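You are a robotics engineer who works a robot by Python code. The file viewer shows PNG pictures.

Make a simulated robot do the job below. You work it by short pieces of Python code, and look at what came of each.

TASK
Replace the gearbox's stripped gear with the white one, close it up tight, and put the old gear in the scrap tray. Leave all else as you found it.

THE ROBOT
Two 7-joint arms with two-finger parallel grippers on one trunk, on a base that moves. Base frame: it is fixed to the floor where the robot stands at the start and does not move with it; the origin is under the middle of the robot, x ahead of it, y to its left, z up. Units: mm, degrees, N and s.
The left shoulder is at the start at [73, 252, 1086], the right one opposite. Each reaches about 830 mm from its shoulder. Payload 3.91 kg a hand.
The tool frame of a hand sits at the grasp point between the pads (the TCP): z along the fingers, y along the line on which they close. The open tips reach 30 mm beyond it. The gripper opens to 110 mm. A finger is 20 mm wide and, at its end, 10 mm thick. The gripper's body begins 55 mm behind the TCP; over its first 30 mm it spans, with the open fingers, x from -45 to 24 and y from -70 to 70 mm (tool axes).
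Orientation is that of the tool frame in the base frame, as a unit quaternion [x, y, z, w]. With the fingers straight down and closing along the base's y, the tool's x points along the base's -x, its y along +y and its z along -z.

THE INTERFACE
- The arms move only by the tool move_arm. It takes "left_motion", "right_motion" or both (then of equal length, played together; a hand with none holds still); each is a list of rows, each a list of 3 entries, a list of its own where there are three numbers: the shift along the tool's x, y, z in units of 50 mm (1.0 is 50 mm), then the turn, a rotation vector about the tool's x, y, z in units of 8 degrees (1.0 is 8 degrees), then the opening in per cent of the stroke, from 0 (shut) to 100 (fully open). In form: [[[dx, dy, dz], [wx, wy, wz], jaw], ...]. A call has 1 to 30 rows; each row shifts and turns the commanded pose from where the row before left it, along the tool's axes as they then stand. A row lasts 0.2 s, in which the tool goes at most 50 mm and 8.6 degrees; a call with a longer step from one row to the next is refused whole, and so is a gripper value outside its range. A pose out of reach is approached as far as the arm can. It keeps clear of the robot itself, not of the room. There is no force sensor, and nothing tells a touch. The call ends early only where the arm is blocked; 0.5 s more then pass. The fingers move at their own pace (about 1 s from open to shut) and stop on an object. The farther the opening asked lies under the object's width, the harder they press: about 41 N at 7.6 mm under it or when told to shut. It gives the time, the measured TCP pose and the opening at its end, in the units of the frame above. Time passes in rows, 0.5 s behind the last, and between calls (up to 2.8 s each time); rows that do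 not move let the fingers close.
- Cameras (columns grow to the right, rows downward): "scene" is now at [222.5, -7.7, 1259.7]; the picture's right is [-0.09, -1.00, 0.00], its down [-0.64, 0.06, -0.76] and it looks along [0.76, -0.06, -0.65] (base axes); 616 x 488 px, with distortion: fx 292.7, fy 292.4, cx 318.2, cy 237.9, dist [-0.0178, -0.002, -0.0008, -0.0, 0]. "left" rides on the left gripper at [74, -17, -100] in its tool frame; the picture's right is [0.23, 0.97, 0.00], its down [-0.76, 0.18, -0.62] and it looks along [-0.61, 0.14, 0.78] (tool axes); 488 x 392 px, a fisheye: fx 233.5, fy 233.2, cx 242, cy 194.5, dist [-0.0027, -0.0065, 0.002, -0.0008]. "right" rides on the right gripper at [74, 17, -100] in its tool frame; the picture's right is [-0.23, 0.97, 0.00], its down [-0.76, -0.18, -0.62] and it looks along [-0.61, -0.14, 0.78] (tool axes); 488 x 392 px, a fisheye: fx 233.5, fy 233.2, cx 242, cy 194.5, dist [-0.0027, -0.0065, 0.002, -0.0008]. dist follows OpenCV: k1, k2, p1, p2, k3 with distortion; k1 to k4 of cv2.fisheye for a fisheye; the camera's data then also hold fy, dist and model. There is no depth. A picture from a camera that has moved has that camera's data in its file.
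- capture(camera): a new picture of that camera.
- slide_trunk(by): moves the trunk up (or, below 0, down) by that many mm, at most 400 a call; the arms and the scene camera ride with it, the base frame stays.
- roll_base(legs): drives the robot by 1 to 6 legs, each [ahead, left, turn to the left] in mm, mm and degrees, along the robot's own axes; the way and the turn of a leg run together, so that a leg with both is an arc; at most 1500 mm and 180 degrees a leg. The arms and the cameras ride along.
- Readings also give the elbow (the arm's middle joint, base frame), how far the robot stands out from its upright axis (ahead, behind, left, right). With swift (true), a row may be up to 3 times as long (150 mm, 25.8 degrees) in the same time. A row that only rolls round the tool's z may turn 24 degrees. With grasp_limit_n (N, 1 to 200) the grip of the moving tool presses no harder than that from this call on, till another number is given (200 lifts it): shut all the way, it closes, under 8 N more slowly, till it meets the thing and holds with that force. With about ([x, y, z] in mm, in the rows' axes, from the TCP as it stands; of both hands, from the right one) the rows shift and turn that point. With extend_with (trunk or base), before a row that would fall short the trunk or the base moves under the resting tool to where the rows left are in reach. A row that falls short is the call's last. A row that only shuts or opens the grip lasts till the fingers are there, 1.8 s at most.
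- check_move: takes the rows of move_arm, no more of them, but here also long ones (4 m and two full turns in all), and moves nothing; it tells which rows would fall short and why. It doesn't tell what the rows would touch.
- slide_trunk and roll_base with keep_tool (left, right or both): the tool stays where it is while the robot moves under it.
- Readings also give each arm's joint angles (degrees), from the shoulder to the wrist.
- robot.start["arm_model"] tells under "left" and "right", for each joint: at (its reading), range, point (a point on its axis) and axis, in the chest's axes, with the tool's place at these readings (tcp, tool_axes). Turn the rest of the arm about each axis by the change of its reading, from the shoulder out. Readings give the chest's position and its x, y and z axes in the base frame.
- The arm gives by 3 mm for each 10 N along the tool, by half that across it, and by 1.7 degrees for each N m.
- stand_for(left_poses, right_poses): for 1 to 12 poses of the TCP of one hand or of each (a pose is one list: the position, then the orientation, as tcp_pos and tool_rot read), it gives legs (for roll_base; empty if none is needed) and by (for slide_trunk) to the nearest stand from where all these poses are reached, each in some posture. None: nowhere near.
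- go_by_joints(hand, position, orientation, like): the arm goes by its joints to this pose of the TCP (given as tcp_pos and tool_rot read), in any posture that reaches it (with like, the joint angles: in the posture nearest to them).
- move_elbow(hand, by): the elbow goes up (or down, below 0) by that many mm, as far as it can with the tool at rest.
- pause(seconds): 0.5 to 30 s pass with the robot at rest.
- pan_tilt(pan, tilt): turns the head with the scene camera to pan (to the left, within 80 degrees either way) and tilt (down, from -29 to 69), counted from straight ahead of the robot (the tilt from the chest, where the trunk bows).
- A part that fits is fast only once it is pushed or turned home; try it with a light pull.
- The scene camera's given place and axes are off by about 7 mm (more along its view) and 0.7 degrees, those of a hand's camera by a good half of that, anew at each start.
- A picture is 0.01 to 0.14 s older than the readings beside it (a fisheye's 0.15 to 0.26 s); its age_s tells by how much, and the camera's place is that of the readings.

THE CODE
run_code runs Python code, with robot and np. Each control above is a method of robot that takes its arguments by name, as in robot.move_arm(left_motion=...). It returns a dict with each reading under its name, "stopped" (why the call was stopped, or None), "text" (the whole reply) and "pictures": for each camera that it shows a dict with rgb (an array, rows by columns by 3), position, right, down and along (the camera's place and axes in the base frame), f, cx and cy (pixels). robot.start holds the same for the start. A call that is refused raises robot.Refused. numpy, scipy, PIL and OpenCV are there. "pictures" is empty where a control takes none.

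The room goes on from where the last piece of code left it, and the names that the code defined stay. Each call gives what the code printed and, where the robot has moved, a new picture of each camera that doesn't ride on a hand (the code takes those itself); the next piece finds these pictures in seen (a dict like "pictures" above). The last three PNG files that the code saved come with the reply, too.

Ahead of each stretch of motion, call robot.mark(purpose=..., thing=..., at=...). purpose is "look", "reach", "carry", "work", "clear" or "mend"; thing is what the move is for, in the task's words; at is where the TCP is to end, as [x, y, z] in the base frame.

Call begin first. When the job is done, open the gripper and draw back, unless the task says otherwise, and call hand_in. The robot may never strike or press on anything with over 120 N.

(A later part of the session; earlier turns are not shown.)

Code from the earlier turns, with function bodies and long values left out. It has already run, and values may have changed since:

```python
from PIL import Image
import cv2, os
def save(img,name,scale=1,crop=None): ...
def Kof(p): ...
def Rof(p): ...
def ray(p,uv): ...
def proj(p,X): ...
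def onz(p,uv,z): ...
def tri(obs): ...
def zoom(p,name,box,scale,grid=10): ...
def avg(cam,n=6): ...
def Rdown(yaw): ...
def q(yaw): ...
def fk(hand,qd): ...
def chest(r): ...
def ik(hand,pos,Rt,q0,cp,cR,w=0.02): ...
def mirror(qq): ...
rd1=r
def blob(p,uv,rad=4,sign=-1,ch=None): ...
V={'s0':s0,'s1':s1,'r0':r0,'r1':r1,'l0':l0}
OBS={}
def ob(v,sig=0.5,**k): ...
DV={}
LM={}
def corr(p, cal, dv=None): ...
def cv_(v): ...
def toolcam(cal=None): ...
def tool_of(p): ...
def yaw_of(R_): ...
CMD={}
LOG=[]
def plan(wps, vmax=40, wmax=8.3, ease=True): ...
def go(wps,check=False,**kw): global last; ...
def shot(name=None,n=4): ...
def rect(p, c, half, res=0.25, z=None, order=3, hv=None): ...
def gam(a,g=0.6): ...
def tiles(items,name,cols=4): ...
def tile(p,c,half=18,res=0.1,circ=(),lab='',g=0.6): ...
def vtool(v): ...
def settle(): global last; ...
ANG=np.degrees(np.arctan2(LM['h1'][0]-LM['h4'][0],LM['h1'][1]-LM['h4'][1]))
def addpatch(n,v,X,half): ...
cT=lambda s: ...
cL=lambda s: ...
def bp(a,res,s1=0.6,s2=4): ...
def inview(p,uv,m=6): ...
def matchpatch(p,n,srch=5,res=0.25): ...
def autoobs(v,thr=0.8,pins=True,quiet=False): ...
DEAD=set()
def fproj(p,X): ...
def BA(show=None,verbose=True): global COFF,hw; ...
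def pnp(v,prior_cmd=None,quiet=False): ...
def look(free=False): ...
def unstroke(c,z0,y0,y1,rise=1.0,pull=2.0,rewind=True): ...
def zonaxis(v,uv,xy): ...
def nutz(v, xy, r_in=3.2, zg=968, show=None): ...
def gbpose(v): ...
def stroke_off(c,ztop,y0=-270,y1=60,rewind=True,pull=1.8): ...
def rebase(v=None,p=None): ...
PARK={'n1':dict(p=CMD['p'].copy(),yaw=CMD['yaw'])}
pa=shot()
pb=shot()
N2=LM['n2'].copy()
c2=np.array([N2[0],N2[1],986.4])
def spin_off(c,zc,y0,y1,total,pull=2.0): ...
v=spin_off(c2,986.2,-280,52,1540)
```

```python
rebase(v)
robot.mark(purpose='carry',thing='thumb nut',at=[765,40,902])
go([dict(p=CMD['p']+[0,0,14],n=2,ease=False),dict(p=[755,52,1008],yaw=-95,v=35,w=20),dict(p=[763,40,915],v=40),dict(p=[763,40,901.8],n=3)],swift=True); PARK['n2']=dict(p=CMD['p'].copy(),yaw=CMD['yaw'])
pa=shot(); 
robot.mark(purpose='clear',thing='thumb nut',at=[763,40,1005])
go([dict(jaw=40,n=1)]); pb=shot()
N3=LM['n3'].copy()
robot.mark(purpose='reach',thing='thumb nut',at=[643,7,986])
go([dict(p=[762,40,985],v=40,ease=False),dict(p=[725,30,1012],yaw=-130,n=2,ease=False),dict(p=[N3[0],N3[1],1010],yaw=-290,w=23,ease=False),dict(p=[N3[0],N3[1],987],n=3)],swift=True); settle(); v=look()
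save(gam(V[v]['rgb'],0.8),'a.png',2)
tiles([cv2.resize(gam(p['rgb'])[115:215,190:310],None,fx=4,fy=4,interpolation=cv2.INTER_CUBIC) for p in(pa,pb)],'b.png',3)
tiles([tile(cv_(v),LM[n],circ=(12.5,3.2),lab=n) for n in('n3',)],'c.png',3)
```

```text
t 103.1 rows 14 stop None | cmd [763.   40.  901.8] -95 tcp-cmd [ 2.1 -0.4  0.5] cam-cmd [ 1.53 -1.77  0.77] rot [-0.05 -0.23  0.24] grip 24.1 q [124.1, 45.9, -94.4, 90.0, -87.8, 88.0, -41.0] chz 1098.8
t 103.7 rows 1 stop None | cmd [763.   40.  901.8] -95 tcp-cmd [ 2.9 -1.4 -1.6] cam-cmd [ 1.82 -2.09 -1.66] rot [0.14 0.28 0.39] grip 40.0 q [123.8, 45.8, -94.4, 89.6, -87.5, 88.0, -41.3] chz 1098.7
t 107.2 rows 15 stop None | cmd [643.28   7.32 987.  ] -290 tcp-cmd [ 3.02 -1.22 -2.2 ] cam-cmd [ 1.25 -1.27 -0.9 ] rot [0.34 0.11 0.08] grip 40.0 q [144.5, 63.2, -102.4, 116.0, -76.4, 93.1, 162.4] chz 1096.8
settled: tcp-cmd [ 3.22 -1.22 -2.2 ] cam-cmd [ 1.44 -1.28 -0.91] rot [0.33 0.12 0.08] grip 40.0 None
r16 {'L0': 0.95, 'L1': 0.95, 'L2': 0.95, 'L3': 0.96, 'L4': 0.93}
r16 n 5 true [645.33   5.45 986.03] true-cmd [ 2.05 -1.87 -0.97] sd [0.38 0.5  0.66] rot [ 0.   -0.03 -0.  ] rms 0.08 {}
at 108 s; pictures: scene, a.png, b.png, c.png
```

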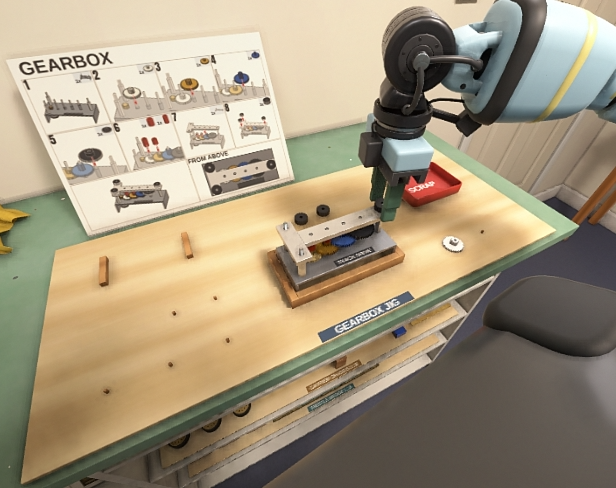

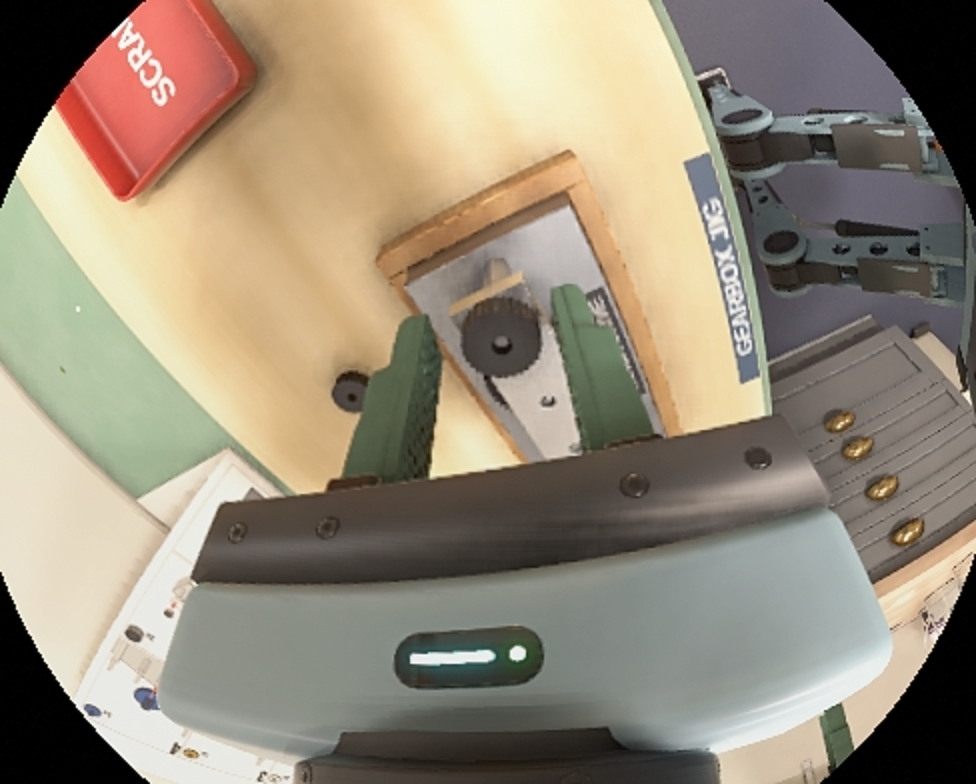

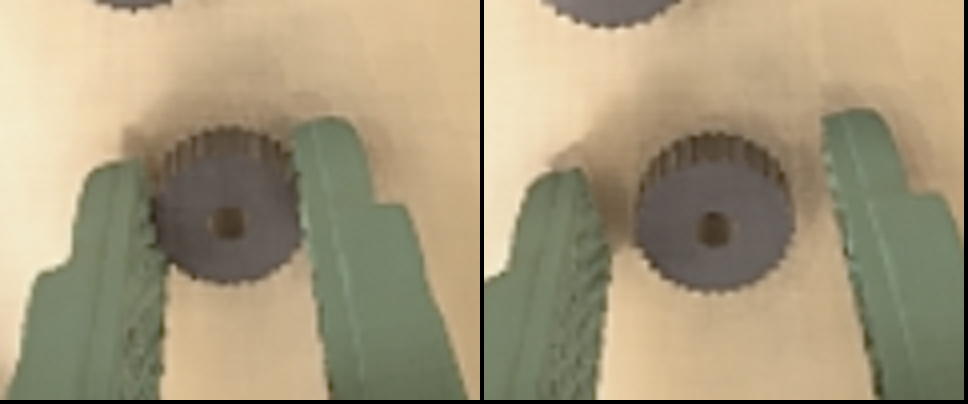

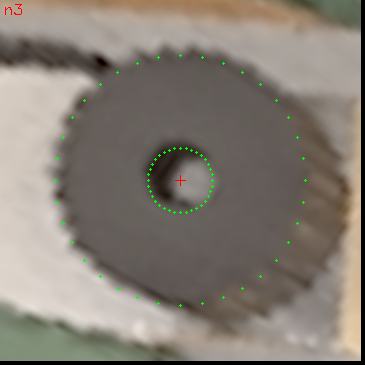

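```python
ob('r16',n3=(250.6,171.8))
rebase(v)
def rebase_read(g=0.7,axes=(0,1,2)):
    e=(LOG[-1]['tcp']+LOG[-1]['cam'])/2-CMD['p']+RB
    for a in axes: CMD['p'][a]+=g*e[a]
RB=np.array([-0.4,-0.4,0.1])
def spin_off(c,zc,y0,y1,total,pull=2.0):
    P=lambda z:[c[0],c[1],z]; done=0; first=True
    while done<total-1:
        a=min(y1-y0,total-done); z0=zc+done/360.
        if not first: 
            r=go([dict(p=P(z0),jaw=34,n=1),dict(n=1),dict(yaw=y0,w=23.5,ease=False),dict(jaw=0,n=1)],swift=True)
            if r['stopped'] or not 23<r['right_grip_width']<26: print('odd'); return
            dz=0.7*((LOG[-1]['tcp'][2]+LOG[-1]['cam'][2])/2-z0); rebase_read()
        else: dz=0
        w=[dict(yaw=y0+20,n=3,ease=False)] if first else []
        done+=a; w+=[dict(yaw=y0+a,p=P(zc+dz+done/360.),w=23.5,ease=False)]
        if done>=total-1: w+=[dict(n=1),dict(p=P(zc+dz+done/360.+pull),n=1)]
        r=go(w,swift=True); first=False
        if r['stopped']: print('stopped'); return
    settle(); v=look(); return v
robot.mark(purpose='work',thing='thumb nut',at=[643,7,991])
c3=np.array([N3[0],N3[1],986.2])
go([dict(p=c3,n=2,jaw=32),dict(jaw=0,n=1)])
v=spin_off(c3,986.2,-290,40,1520)
print('nut top',nutz(v,c3,zg=972),'thread would give',967.4+1520/360)
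save(gam(V[v]['rgb'],0.8),'a.png',2)
zoom(gam(V[v]['rgb']),'b.png',(170,105,330,215),7)
```

```text
t 109.3 rows 3 stop None | cmd [643.28   7.32 986.2 ] -290 tcp-cmd [ 0.62 -0.72 -0.6 ] cam-cmd [-1.09  0.09 -0.27] rot [-0.23  0.02  0.44] grip 24.0 q [144.5, 63.0, -102.2, 116.6, -76.6, 93.6, 162.9] chz 1095.9
t 113.2 rows 17 stop None | cmd [643.28   7.32 987.12] 40 tcp-cmd [-0.18 -0.02  0.68] cam-cmd [-0.4  -0.04 -0.45] rot [-0.28 -0.12 -0.14] grip 24.0 q [134.1, 63.5, -89.7, 116.6, -79.3, 98.4, -165.6] chz 1096.6
t 117.3 rows 18 stop None | cmd [643.28   7.32 987.12] -290 tcp-cmd [ 0.42  1.28 -0.32] cam-cmd [-0.52  1.4   0.04] rot [ 0.27 -0.22  0.22] grip 24.0 q [144.8, 63.1, -102.6, 116.7, -76.4, 92.9, 163.1] chz 1096.5
t 120.8 rows 15 stop None | cmd [643.28   7.32 987.94] 40 tcp-cmd [1.72 0.58 0.26] cam-cmd [0.59 1.07 0.85] rot [ 0.13 -0.18  0.2 ] grip 24.0 q [132.0, 63.6, -87.2, 116.6, -79.6, 99.0, -165.8] chz 1097.1
t 125.3 rows 18 stop None | cmd [643.28   7.32 988.03] -290 tcp-cmd [0.52 2.28 0.97] cam-cmd [-0.46  1.62  1.04] rot [ 0.14  0.11 -0.  ] grip 24.0 q [144.2, 62.9, -102.0, 116.4, -76.3, 93.4, 163.2] chz 1098.3
t 128.7 rows 15 stop None | cmd [643.28   7.32 989.65] 40 tcp-cmd [1.32 0.98 0.15] cam-cmd [0.66 1.45 0.07] rot [ 0.16 -0.19  0.3 ] grip 24.0 q [131.7, 63.5, -86.1, 116.5, -79.4, 99.7, -165.9] chz 1095.9
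t 132.9 rows 18 stop None | cmd [643.28   7.32 988.95] -290 tcp-cmd [-0.98  1.58  0.35] cam-cmd [-1.4   1.66  0.7 ] rot [0.23 0.   0.12] grip 24.0 q [144.1, 63.3, -101.0, 116.5, -76.2, 94.1, 163.0] chz 1094.8
t 136.4 rows 15 stop None | cmd [643.28   7.32 990.23] 40 tcp-cmd [ 1.12  0.18 -1.03] cam-cmd [ 0.2  -0.21  0.5 ] rot [0.23 0.18 0.33] grip 24.0 q [131.8, 63.5, -86.9, 116.0, -79.4, 99.5, -166.4] chz 1097.7
t 140.5 rows 18 stop None | cmd [643.28   7.32 989.87] -290 tcp-cmd [-0.28  0.08  0.23] cam-cmd [ 0.34 -0.99  1.74] rot [ 0.07 -0.18  0.01] grip 24.2 q [146.1, 63.1, -102.8, 116.4, -75.8, 93.7, 162.8] chz 1093.2
t 143.0 rows 11 stop None | cmd [643.28   7.32 993.11] -90 tcp-cmd [ 1.42 -0.22 -0.21] cam-cmd [ 1.92 -1.7  -0.15] rot [ 0.16 -0.12  0.23] grip 24.2 q [137.5, 63.5, -92.3, 116.1, -77.7, 97.8, -36.6] chz 1094.8
settled: tcp-cmd [ 1.32 -0.32 -0.41] cam-cmd [ 1.73 -0.93  0.77] rot [ 0.08 -0.03  0.21] grip 24.2 None
r17 {'T0': 0.95, 'T1': 0.96, 'T2': 0.91, 'L1': 0.97, 'L2': 0.98, 'L3': 0.98, 'L4': 0.96, 'h2': 0.94, 'h3': 0.95}
r17 n 9 true [643.82   7.97 993.66] true-cmd [0.54 0.65 0.54] sd [0.22 0.19 0.55] rot [-0.04 -0.12  0.08] rms 0.29 {}
nut top 974.2999999999925 thread would give 971.6222222222221
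at 144 s; pictures: scene, a.png, b.png
```

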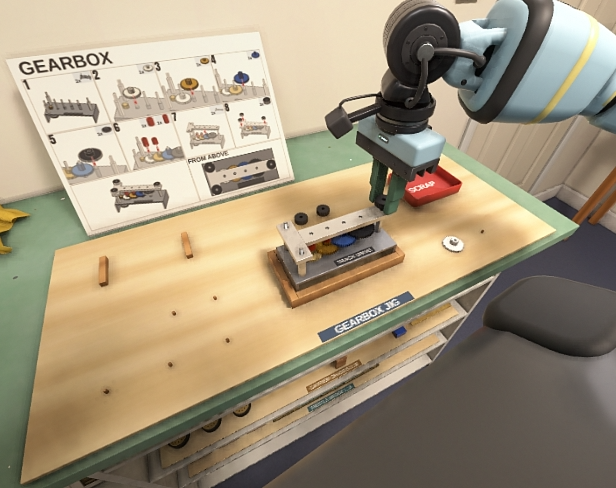

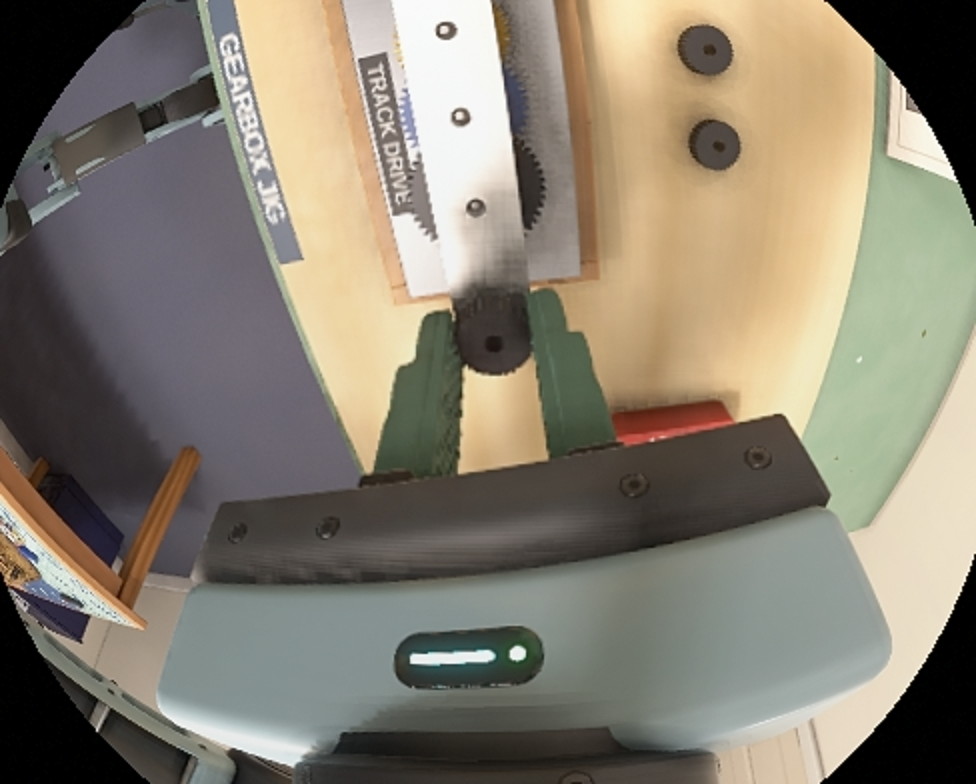

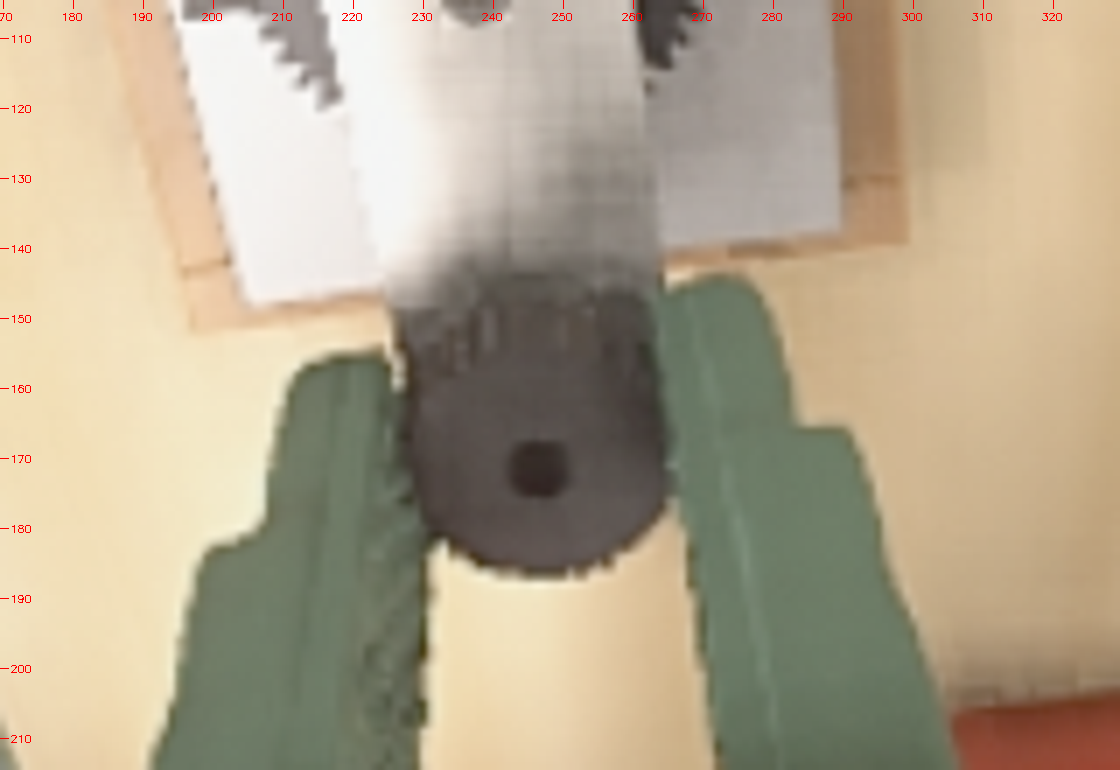

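```python
p=cv_(v)
for n in [n for (w,n) in OBS if w==v]: print(n,OBS[v,n][0]-proj(p,LM[n]))
gbpose(v); zrel=nutz(v,c3,zg=972); print(vtool(v)[0],zrel); pnp(v)
if zrel>973.2:
    rebase(v)
    robot.mark(purpose='carry',thing='thumb nut',at=[760,-5,901])
    go([dict(p=CMD['p']+[0,0,5],n=2,ease=False)]); settle(); v=look(); gbpose(v); print(nutz(v,c3,zg=978))
    zoom(gam(V[v]['rgb']),'b.png',(170,105,330,215),7)
```

```text
T0 [-0.12  0.01]
T1 [-0.13 -0.  ]
T2 [ 0.09 -0.12]
L1 [0.05 0.22]
L2 [0.   0.08]
L3 [-0.08 -0.13]
L4 [-0.24 -0.15]
h2 [0.66 0.32]
h3 [0.82 0.3 ]
[643.81   7.97 993.58] 974.2499999999925
r17 n 9 true [643.82   7.97 993.66] true-cmd [0.54 0.65 0.54] sd [0.22 0.19 0.55] rot [-0.04 -0.12  0.08] rms 0.29 {}
t 144.2 rows 2 stop None | cmd [643.82   7.97 998.66] -90 tcp-cmd [ 0.38 -0.97 -0.66] cam-cmd [ 1.32 -2.25 -1.66] rot [ 0.14 -0.07  0.09] grip 24.2 q [137.8, 63.4, -92.0, 115.8, -77.2, 98.4, -36.5] chz 1094.8
settled: tcp-cmd [ 0.28 -0.97 -0.66] cam-cmd [ 1.32 -2.19 -1.63] rot [ 0.12 -0.07  0.1 ] grip 24.2 None
r18 {'T0': 0.95, 'T1': 0.94, 'T2': 0.9, 'L1': 0.98, 'L2': 0.97, 'L3': 0.97, 'L4': 0.95, 'h2': 0.96, 'h3': 0.95}
r18 n 9 true [643.74   7.74 997.72] true-cmd [-0.08 -0.22 -0.94] sd [0.22 0.19 0.57] rot [-0.03 -0.03  0.11] rms 0.27 {}
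978.1999999999944
at 145 s; pictures: scene, b.png
```

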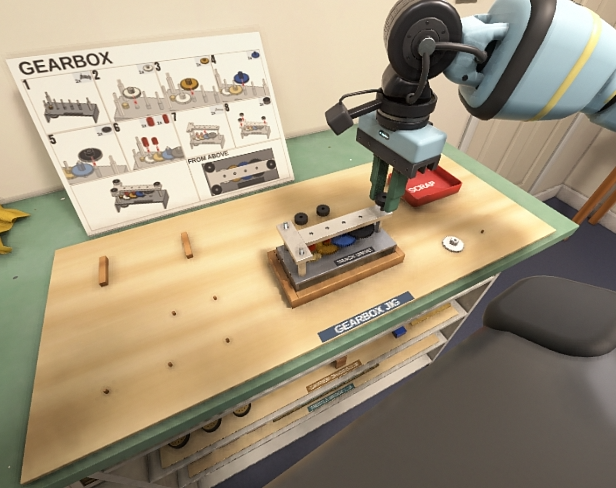

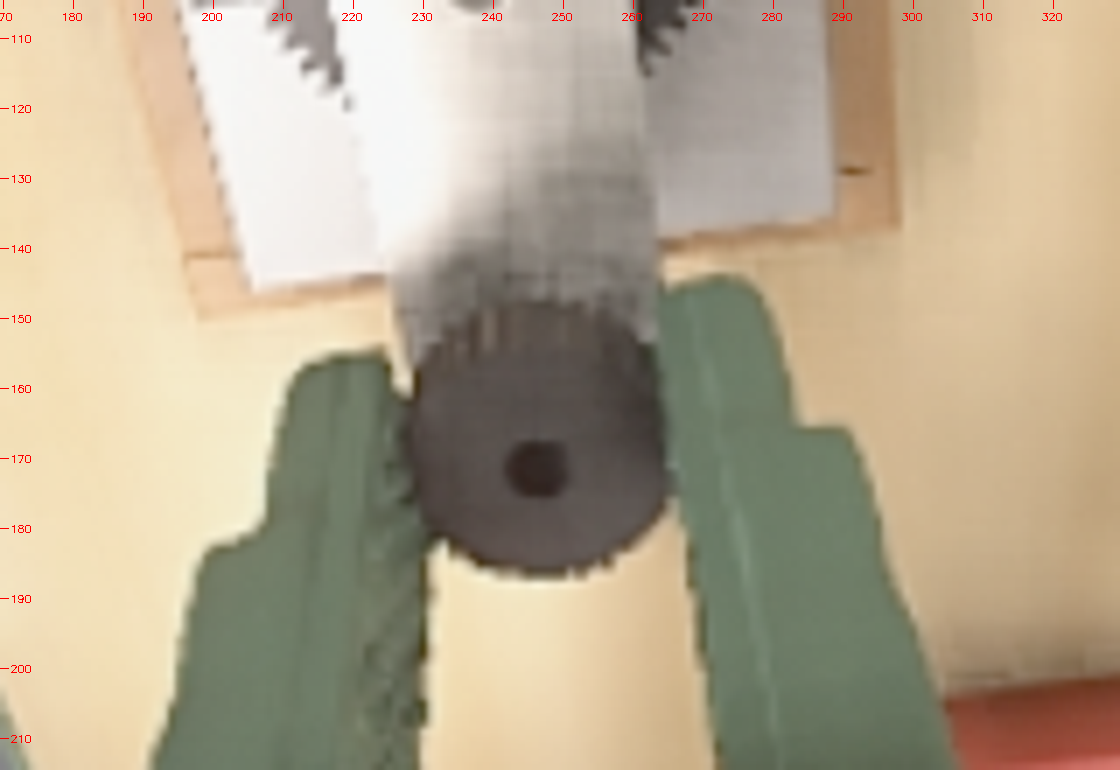

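```python
pnp(v,None,True); rebase(v)
go([dict(p=CMD['p']+[0,0,10],n=1,ease=False),dict(p=[752,-4,1005],yaw=-95,v=35),dict(p=[760,-5,915],v=40),dict(p=[760,-5,900.8],n=3)]); PARK['n3']=dict(p=CMD['p'].copy(),yaw=CMD['yaw'])
pa=shot(); 
robot.mark(purpose='clear',thing='thumb nut',at=[760,-5,1005])
go([dict(jaw=42,n=1)]); pb=shot(); rebase_read()
YG=-90-ANG
U=np.array([np.cos(np.radians(ANG)),-np.sin(np.radians(ANG)),0]); W=np.array([np.sin(np.radians(ANG)),np.cos(np.radians(ANG)),0])
G=LM['h2']-5*W
robot.mark(purpose='reach',thing='gearbox cover',at=[650,99,976])
go([dict(p=[758,-3,985],v=40,ease=False),dict(p=[735,20,1010],n=1,ease=False),dict(p=[G[0],G[1],1005],yaw=YG,v=40),dict(p=[G[0],G[1],979],n=3)]); settle(); v=look()
save(gam(V[v]['rgb'],0.8),'a.png',2)
tiles([cv2.resize(gam(p['rgb'])[115:215,190:310],None,fx=4,fy=4,interpolation=cv2.INTER_CUBIC) for p in(pa,pb)],'b.png',3)
s=avg('scene'); V['s2']=s; zoom(s,'c.png',(85,215,215,300),8)
```

```text
t 147.5 rows 12 stop None | cmd [760.   -5.  900.8] -95 tcp-cmd [-0.3  0.6 -0.2] cam-cmd [ 1.15 -0.54  0.46] rot [-0.18  0.07  0.13] grip 24.2 q [126.2, 51.0, -97.3, 90.3, -86.7, 87.0, -45.7] chz 1095.9
t 148.1 rows 1 stop None | cmd [760.   -5.  900.8] -95 tcp-cmd [-0.3  0.7 -0.2] cam-cmd [ 1.15 -0.46  0.36] rot [-0.18  0.08  0.13] grip 42.1 q [126.2, 51.0, -97.3, 90.3, -86.7, 87.0, -45.7] chz 1095.9
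t 150.8 rows 11 stop None | cmd [650.48  99.   979.  ] -94.5 tcp-cmd [0.32 1.2  0.  ] cam-cmd [ 1.67 -0.26  0.38] rot [0.03 0.31 0.17] grip 42.1 q [134.4, 49.6, -92.3, 115.6, -78.1, 93.7, -19.0] chz 1098.2
settled: tcp-cmd [0.22 1.1  0.5 ] cam-cmd [ 1.65 -0.36  0.76] rot [0.03 0.27 0.17] grip 42.1 None
r19 {'T0': 0.89, 'L0': 0.98, 'L1': 0.97, 'L2': 0.97, 'L3': 0.97, 'L4': 0.94, 'h1': 0.9, 'h2': 0.93, 'h3': 0.93}
r19 n 9 true [649.87  99.56 979.23] true-cmd [-0.61  0.56  0.23] sd [0.2  0.27 0.45] rot [-0.08 -0.03  0.13] rms 0.25 {}
at 151 s; pictures: scene, a.png, b.png, c.png
```

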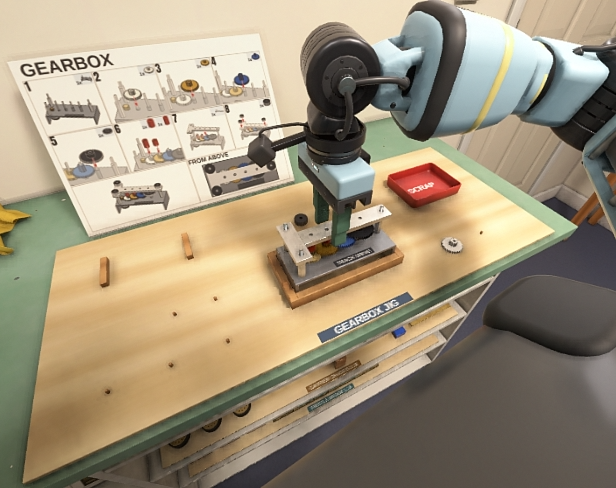

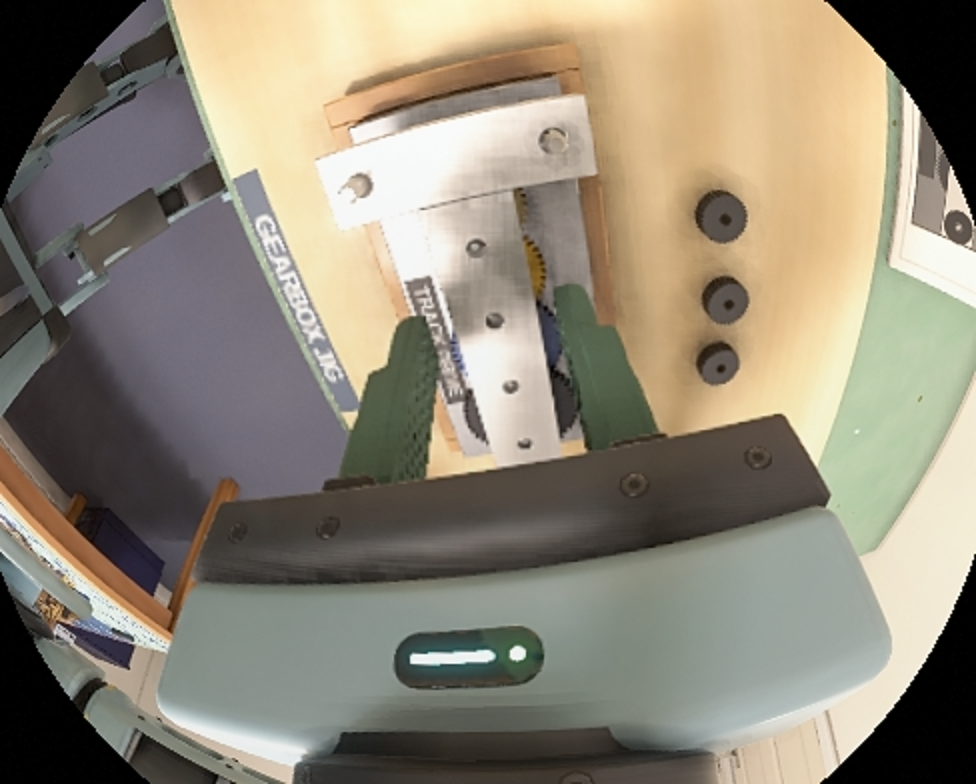

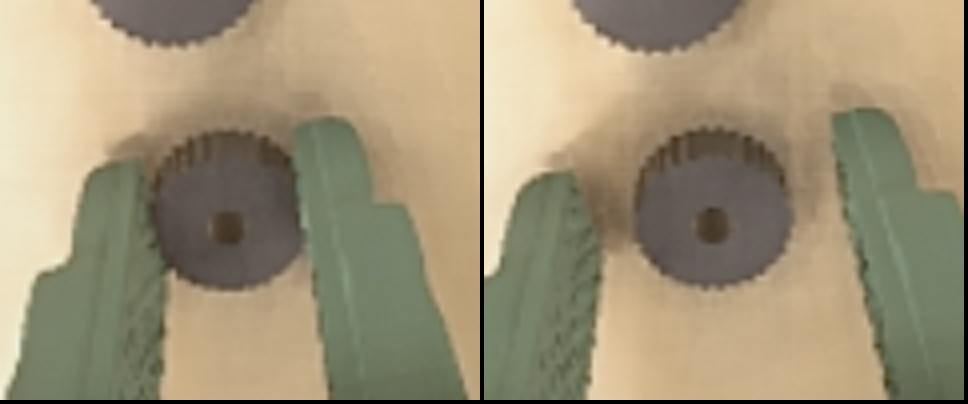

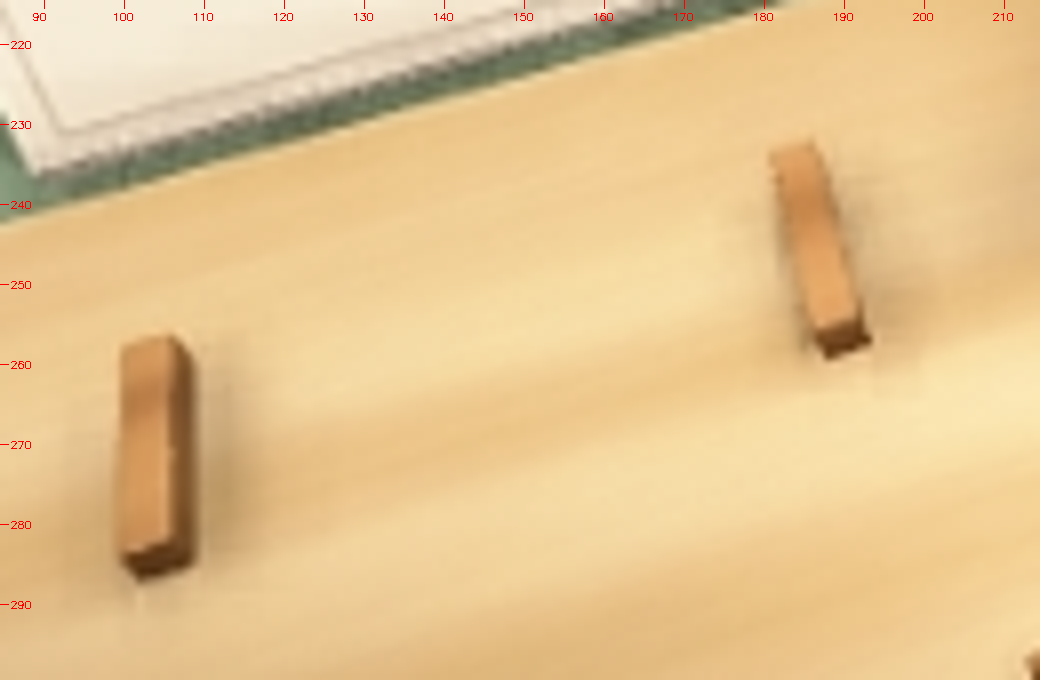

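```python
DV['s2']=np.zeros(6); autoobs('s2'); pnp('s2',quiet=True); ps=cv_('s2')
for n,top,bot in(('left',[(99.6,284.2),(106,281.6),(99.7,257.8),(105.6,255.9)],[(102.3,287.3),(108.8,284.7)]),('right',[(186,256.3),(191.8,254),(180.5,233.5),(186,231.6)],[(187.7,259.6),(193.5,257.2)])):
    B=onz(ps,bot,868.); T=[zonaxis('s2',top[i],B[i]) for i in(0,1)]; print(n,B,T,onz(ps,top,T[0][2]))
def toBF(X): X=np.array(X)-LM['h1']; return np.array([X@U,X@W])
a=gam(rect(cv_(v),[655,100,954],60,0.15,hv=85),1.3); Image.fromarray(a).save('a.png')
zoom(V['r12'],'b.png',(0,120,140,290),6)
zoom(V['s2'],'c.png',(265,190,405,300),8)
```

```text
s2 {'T0': 0.85, 'T1': 0.84, 'T2': 0.84, 'T3': 0.84, 'L0': 0.99, 'L1': 0.97, 'L2': 0.95, 'L3': 0.97, 'L4': 0.94, 'h1': 0.87, 'h2': 0.88, 'pA': 'b', 'pB': 'b', 'pC': 'b', 'pD': 'b', 'pE': 'b', 'pR': 'b'}
left [[791.64 429.83 868.  ]
 [791.91 420.43 868.  ]] [array([791.68, 429.75, 876.34]), array([791.87, 420.55, 876.54])] [[791.68 429.75 876.34]
 [792.08 420.62 876.34]
 [851.54 425.61 876.34]
 [851.15 416.59 876.34]]
right [[780.86 298.8  868.  ]
 [781.24 288.83 868.  ]] [array([780.85, 298.96, 876.81]), array([781.23, 289.18, 876.65])] [[780.85 298.96 876.81]
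 [781.07 289.18 876.81]
 [840.95 294.07 876.81]
 [840.87 284.24 876.81]]
at 151 s; pictures: a.png, b.png, c.png
```

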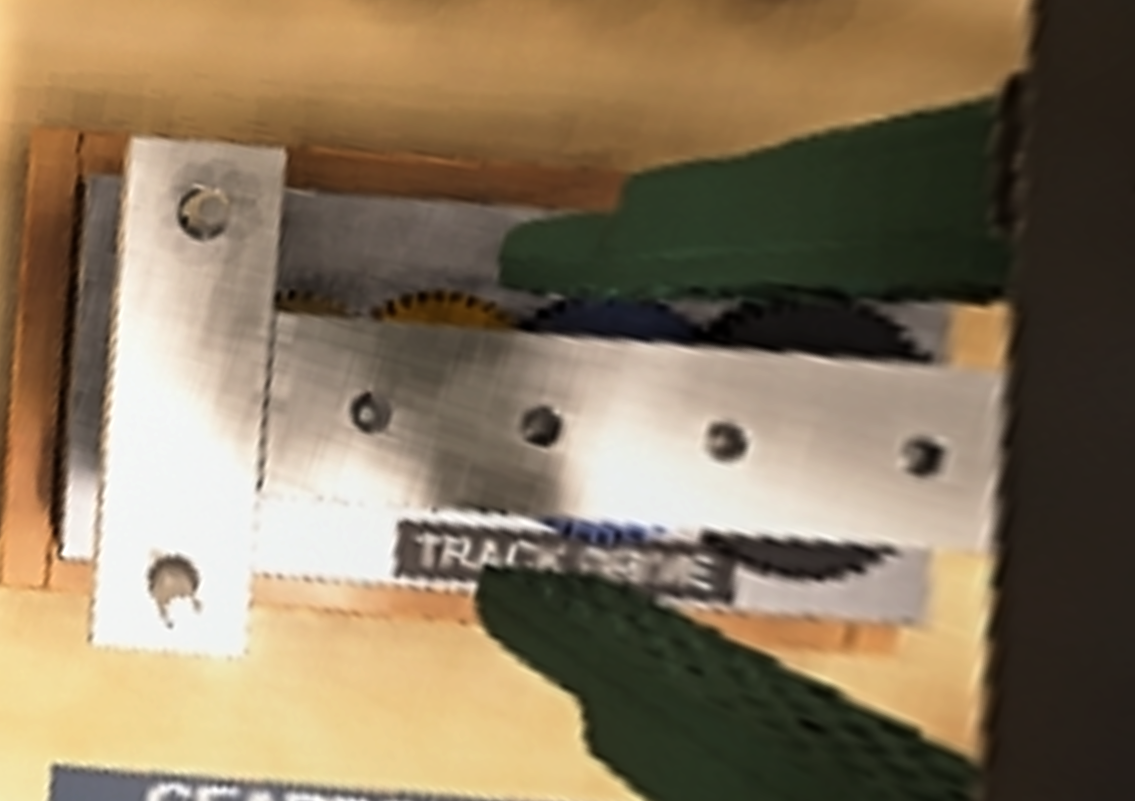

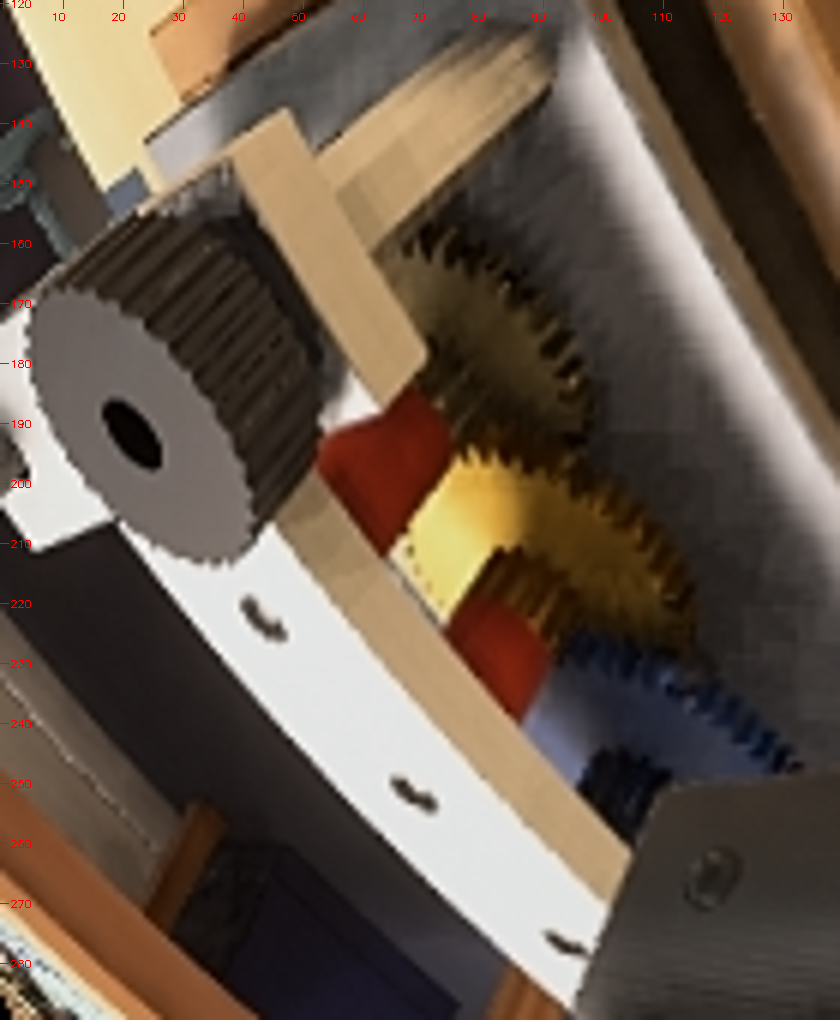

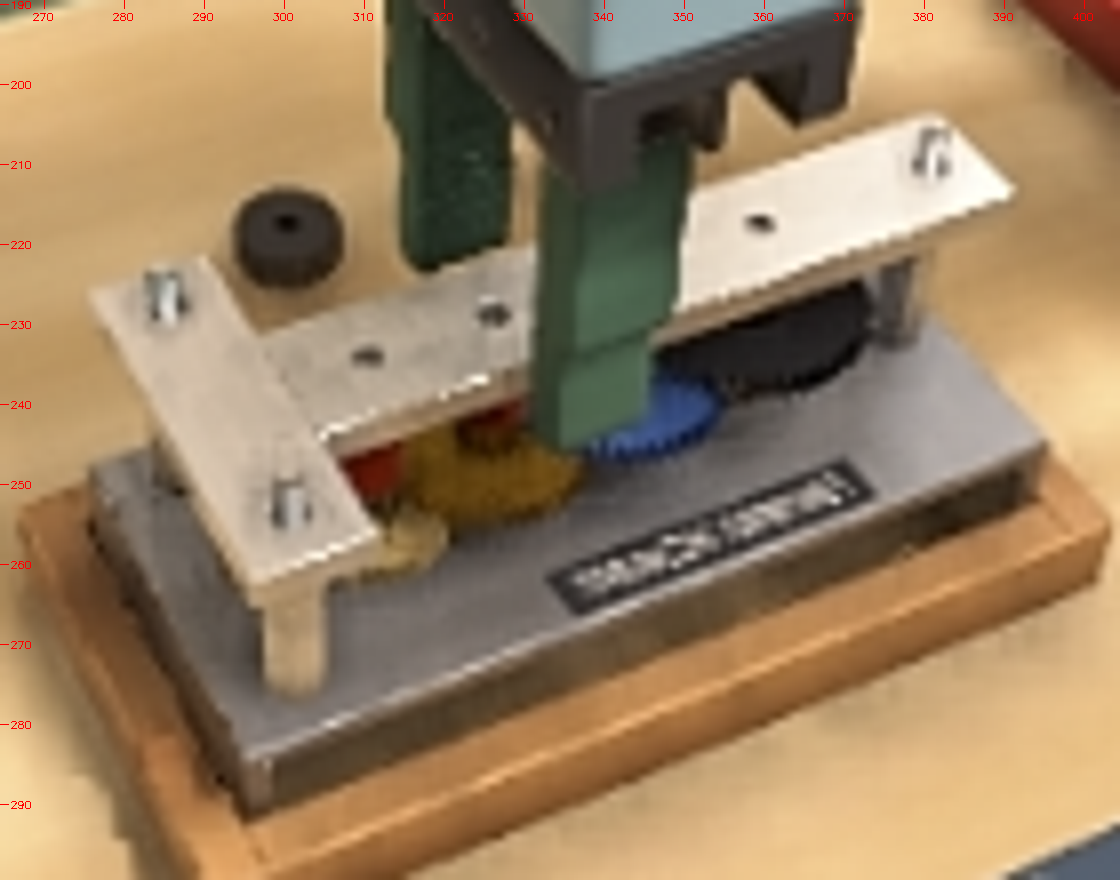

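```python
for i,(n,uv) in enumerate((('k1',(365.5,109)),('k2',(365,151.5)),('k3',(360.5,184)))):
    addpatch(n,'r19',onz(cv_('r19'),blob(V['r19'],uv,3),881.1),6); print(n,LM[n])
rebase(v)
robot.mark(purpose='work',thing='gearbox cover',at=[651,99,1000])
go([dict(p=[G[0]+0.4,G[1],975.6],yaw=-94.65,n=2,jaw=36),dict(jaw=0,n=1)]); settle(); vg=look()
DEAD|={'h1','h2','h3','h4','n1','n2','n3'}
go([dict(p=CMD['p']+[0,0,7],n=4,ease=False),dict(p=CMD['p']+[0,0,24],n=4)]); settle(); v=look()
tiles([gam(V[vg]['rgb'],0.9),gam(V[v]['rgb'],0.9)],'b.png',2)
save(gam(V[v]['rgb'],0.9),'a.png',2)
s=avg('scene'); zoom(s,'c.png',(265,170,405,300),8)
RAIL=np.array([809.0,363.9,876.5])
go([dict(p=[740,250,1005]),dict(p=[RAIL[0],RAIL[1],935]),dict(p=[RAIL[0],RAIL[1],902])],check=True)
```

```text
k1 [764.24  88.06 881.1 ]
k2 [763.97  39.07 881.1 ]
k3 [758.97  -3.87 881.1 ]
t 152.2 rows 3 stop None | cmd [650.88  99.   975.6 ] -94.7 tcp-cmd [ 0.92 -0.2  -0.3 ] cam-cmd [ 1.88 -1.54  1.23] rot [-0.05  0.41  0.33] grip 27.8 q [134.1, 49.7, -92.4, 115.5, -78.5, 93.4, -19.2] chz 1098.2
settled: tcp-cmd [ 0.92 -0.2  -0.3 ] cam-cmd [ 1.89 -1.55  1.23] rot [-0.06  0.4   0.33] grip 27.7 None
r20 {'T0': 0.87, 'L0': 0.98, 'L1': 0.97, 'L2': 0.97, 'L3': 0.97, 'L4': 0.94, 'h1': 0.93, 'h2': 0.89, 'h3': 0.92, 'k1': 0.99, 'k2': 0.99, 'k3': 0.99}
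r20 n 12 true [651.22  98.79 975.71] true-cmd [ 0.35 -0.21  0.11] sd [0.21 0.21 0.29] rot [-0.07 -0.16  0.07] rms 0.29 {'h3': (-0.9, -0.2)}
t 154.6 rows 8 stop None | cmd [650.88  99.   999.6 ] -94.7 tcp-cmd [ 0.42  0.   -0.7 ] cam-cmd [ 1.66 -1.26  1.03] rot [-0.03  0.24  0.24] grip 27.7 q [135.9, 49.2, -90.6, 114.5, -76.0, 95.9, -19.3] chz 1098.2
settled: tcp-cmd [0.12 0.8  1.1 ] cam-cmd [ 0.49 -1.82  0.39] rot [-0.11  0.37  0.29] grip 27.7 None
r21 {'L0': 0.98, 'L1': 0.97, 'L2': 0.96, 'L3': 0.95, 'L4': 0.94, 'k1': 0.99, 'k2': 0.98, 'k3': 0.99}
r21 n 8 true [651.28  99.06 999.44] true-cmd [ 0.4   0.06 -0.16] sd [0.36 0.33 0.35] rot [0.07 0.03 0.02] rms 0.11 {}
13 every row is in reach
at 155 s; pictures: scene, b.png, a.png, c.png
```

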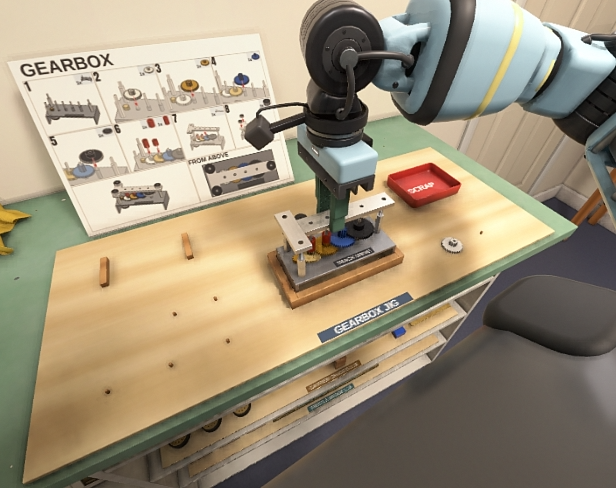

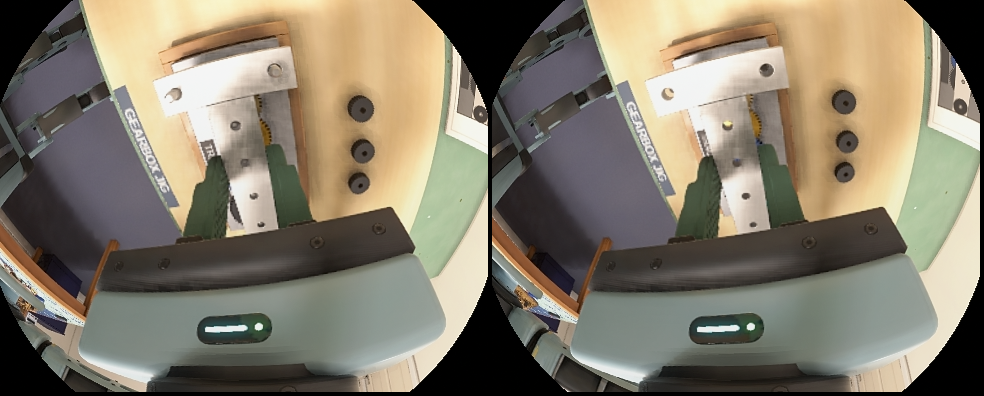

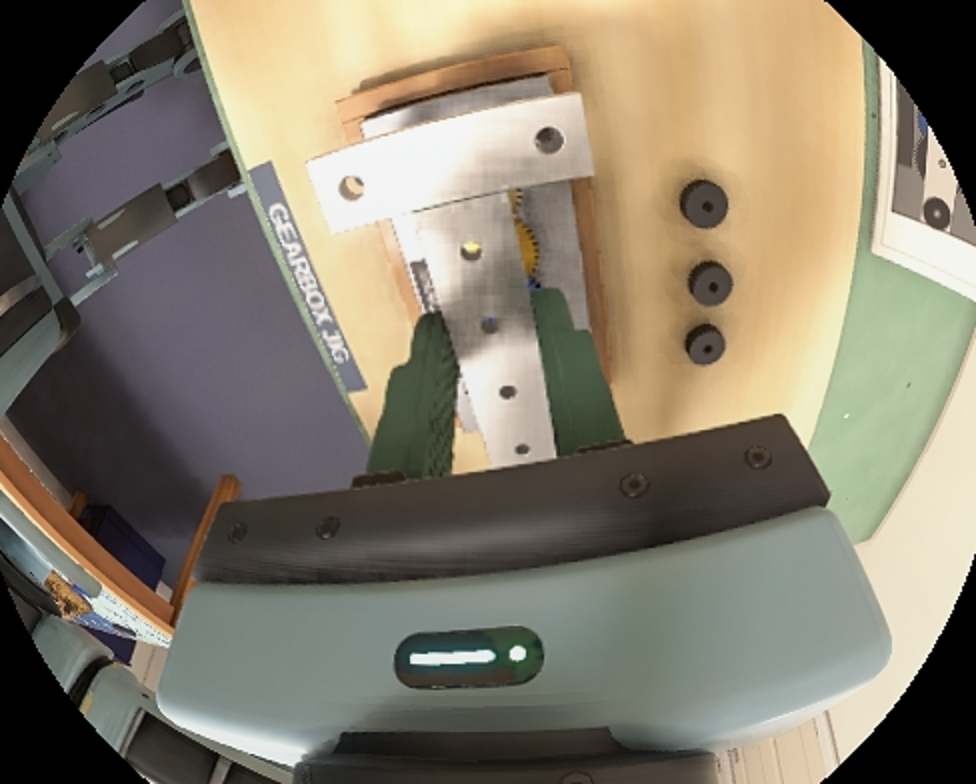

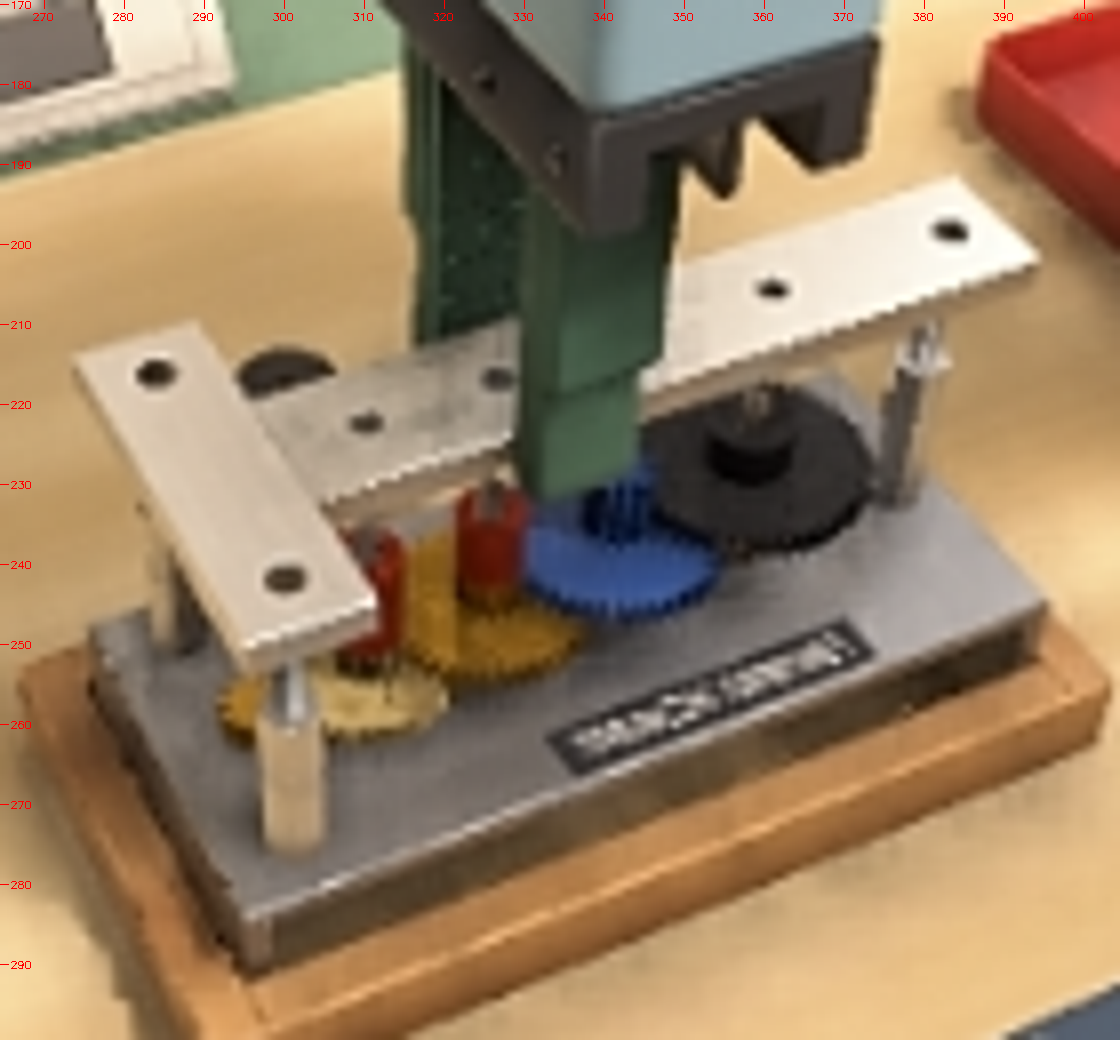

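```python
rebase(v)
robot.mark(purpose='carry',thing='gearbox cover',at=[809,364,904])
go([dict(p=[665,120,1006],n=2,ease=False),dict(p=[790,335,1000],v=42,ease=False),dict(p=[RAIL[0],RAIL[1],960],n=2,ease=False),dict(p=[RAIL[0],RAIL[1],915],n=2,ease=False),dict(p=[RAIL[0],RAIL[1],904],n=3)]); settle(); vr=look()
save(gam(V[vr]['rgb'],0.9),'a.png',2)
s=avg('scene'); zoom(s,'c.png',(70,180,230,310),7)
```

```text
t 158.4 rows 15 stop None | cmd [809.  363.9 904. ] -94.7 tcp-cmd [0.7 0.8 2.6] cam-cmd [ 2.19 -1.28  2.93] rot [ 0.11 -0.09  0.14] grip 27.7 q [124.7, -8.7, -96.7, 42.2, -82.0, 87.9, -34.7] chz 1095.4
settled: tcp-cmd [0.8 0.8 2.5] cam-cmd [ 2.22 -1.28  2.84] rot [ 0.11 -0.05  0.14] grip 27.7 None
r22 {'pD': 'b'}
r22 n 3 true [808.75 362.66 908.73] true-cmd [-0.25 -1.24  4.73] sd [0.93 0.49 0.78] rot [-0.    0.08 -0.  ] rms 0.23 {}
at 159 s; pictures: scene, a.png, c.png
```

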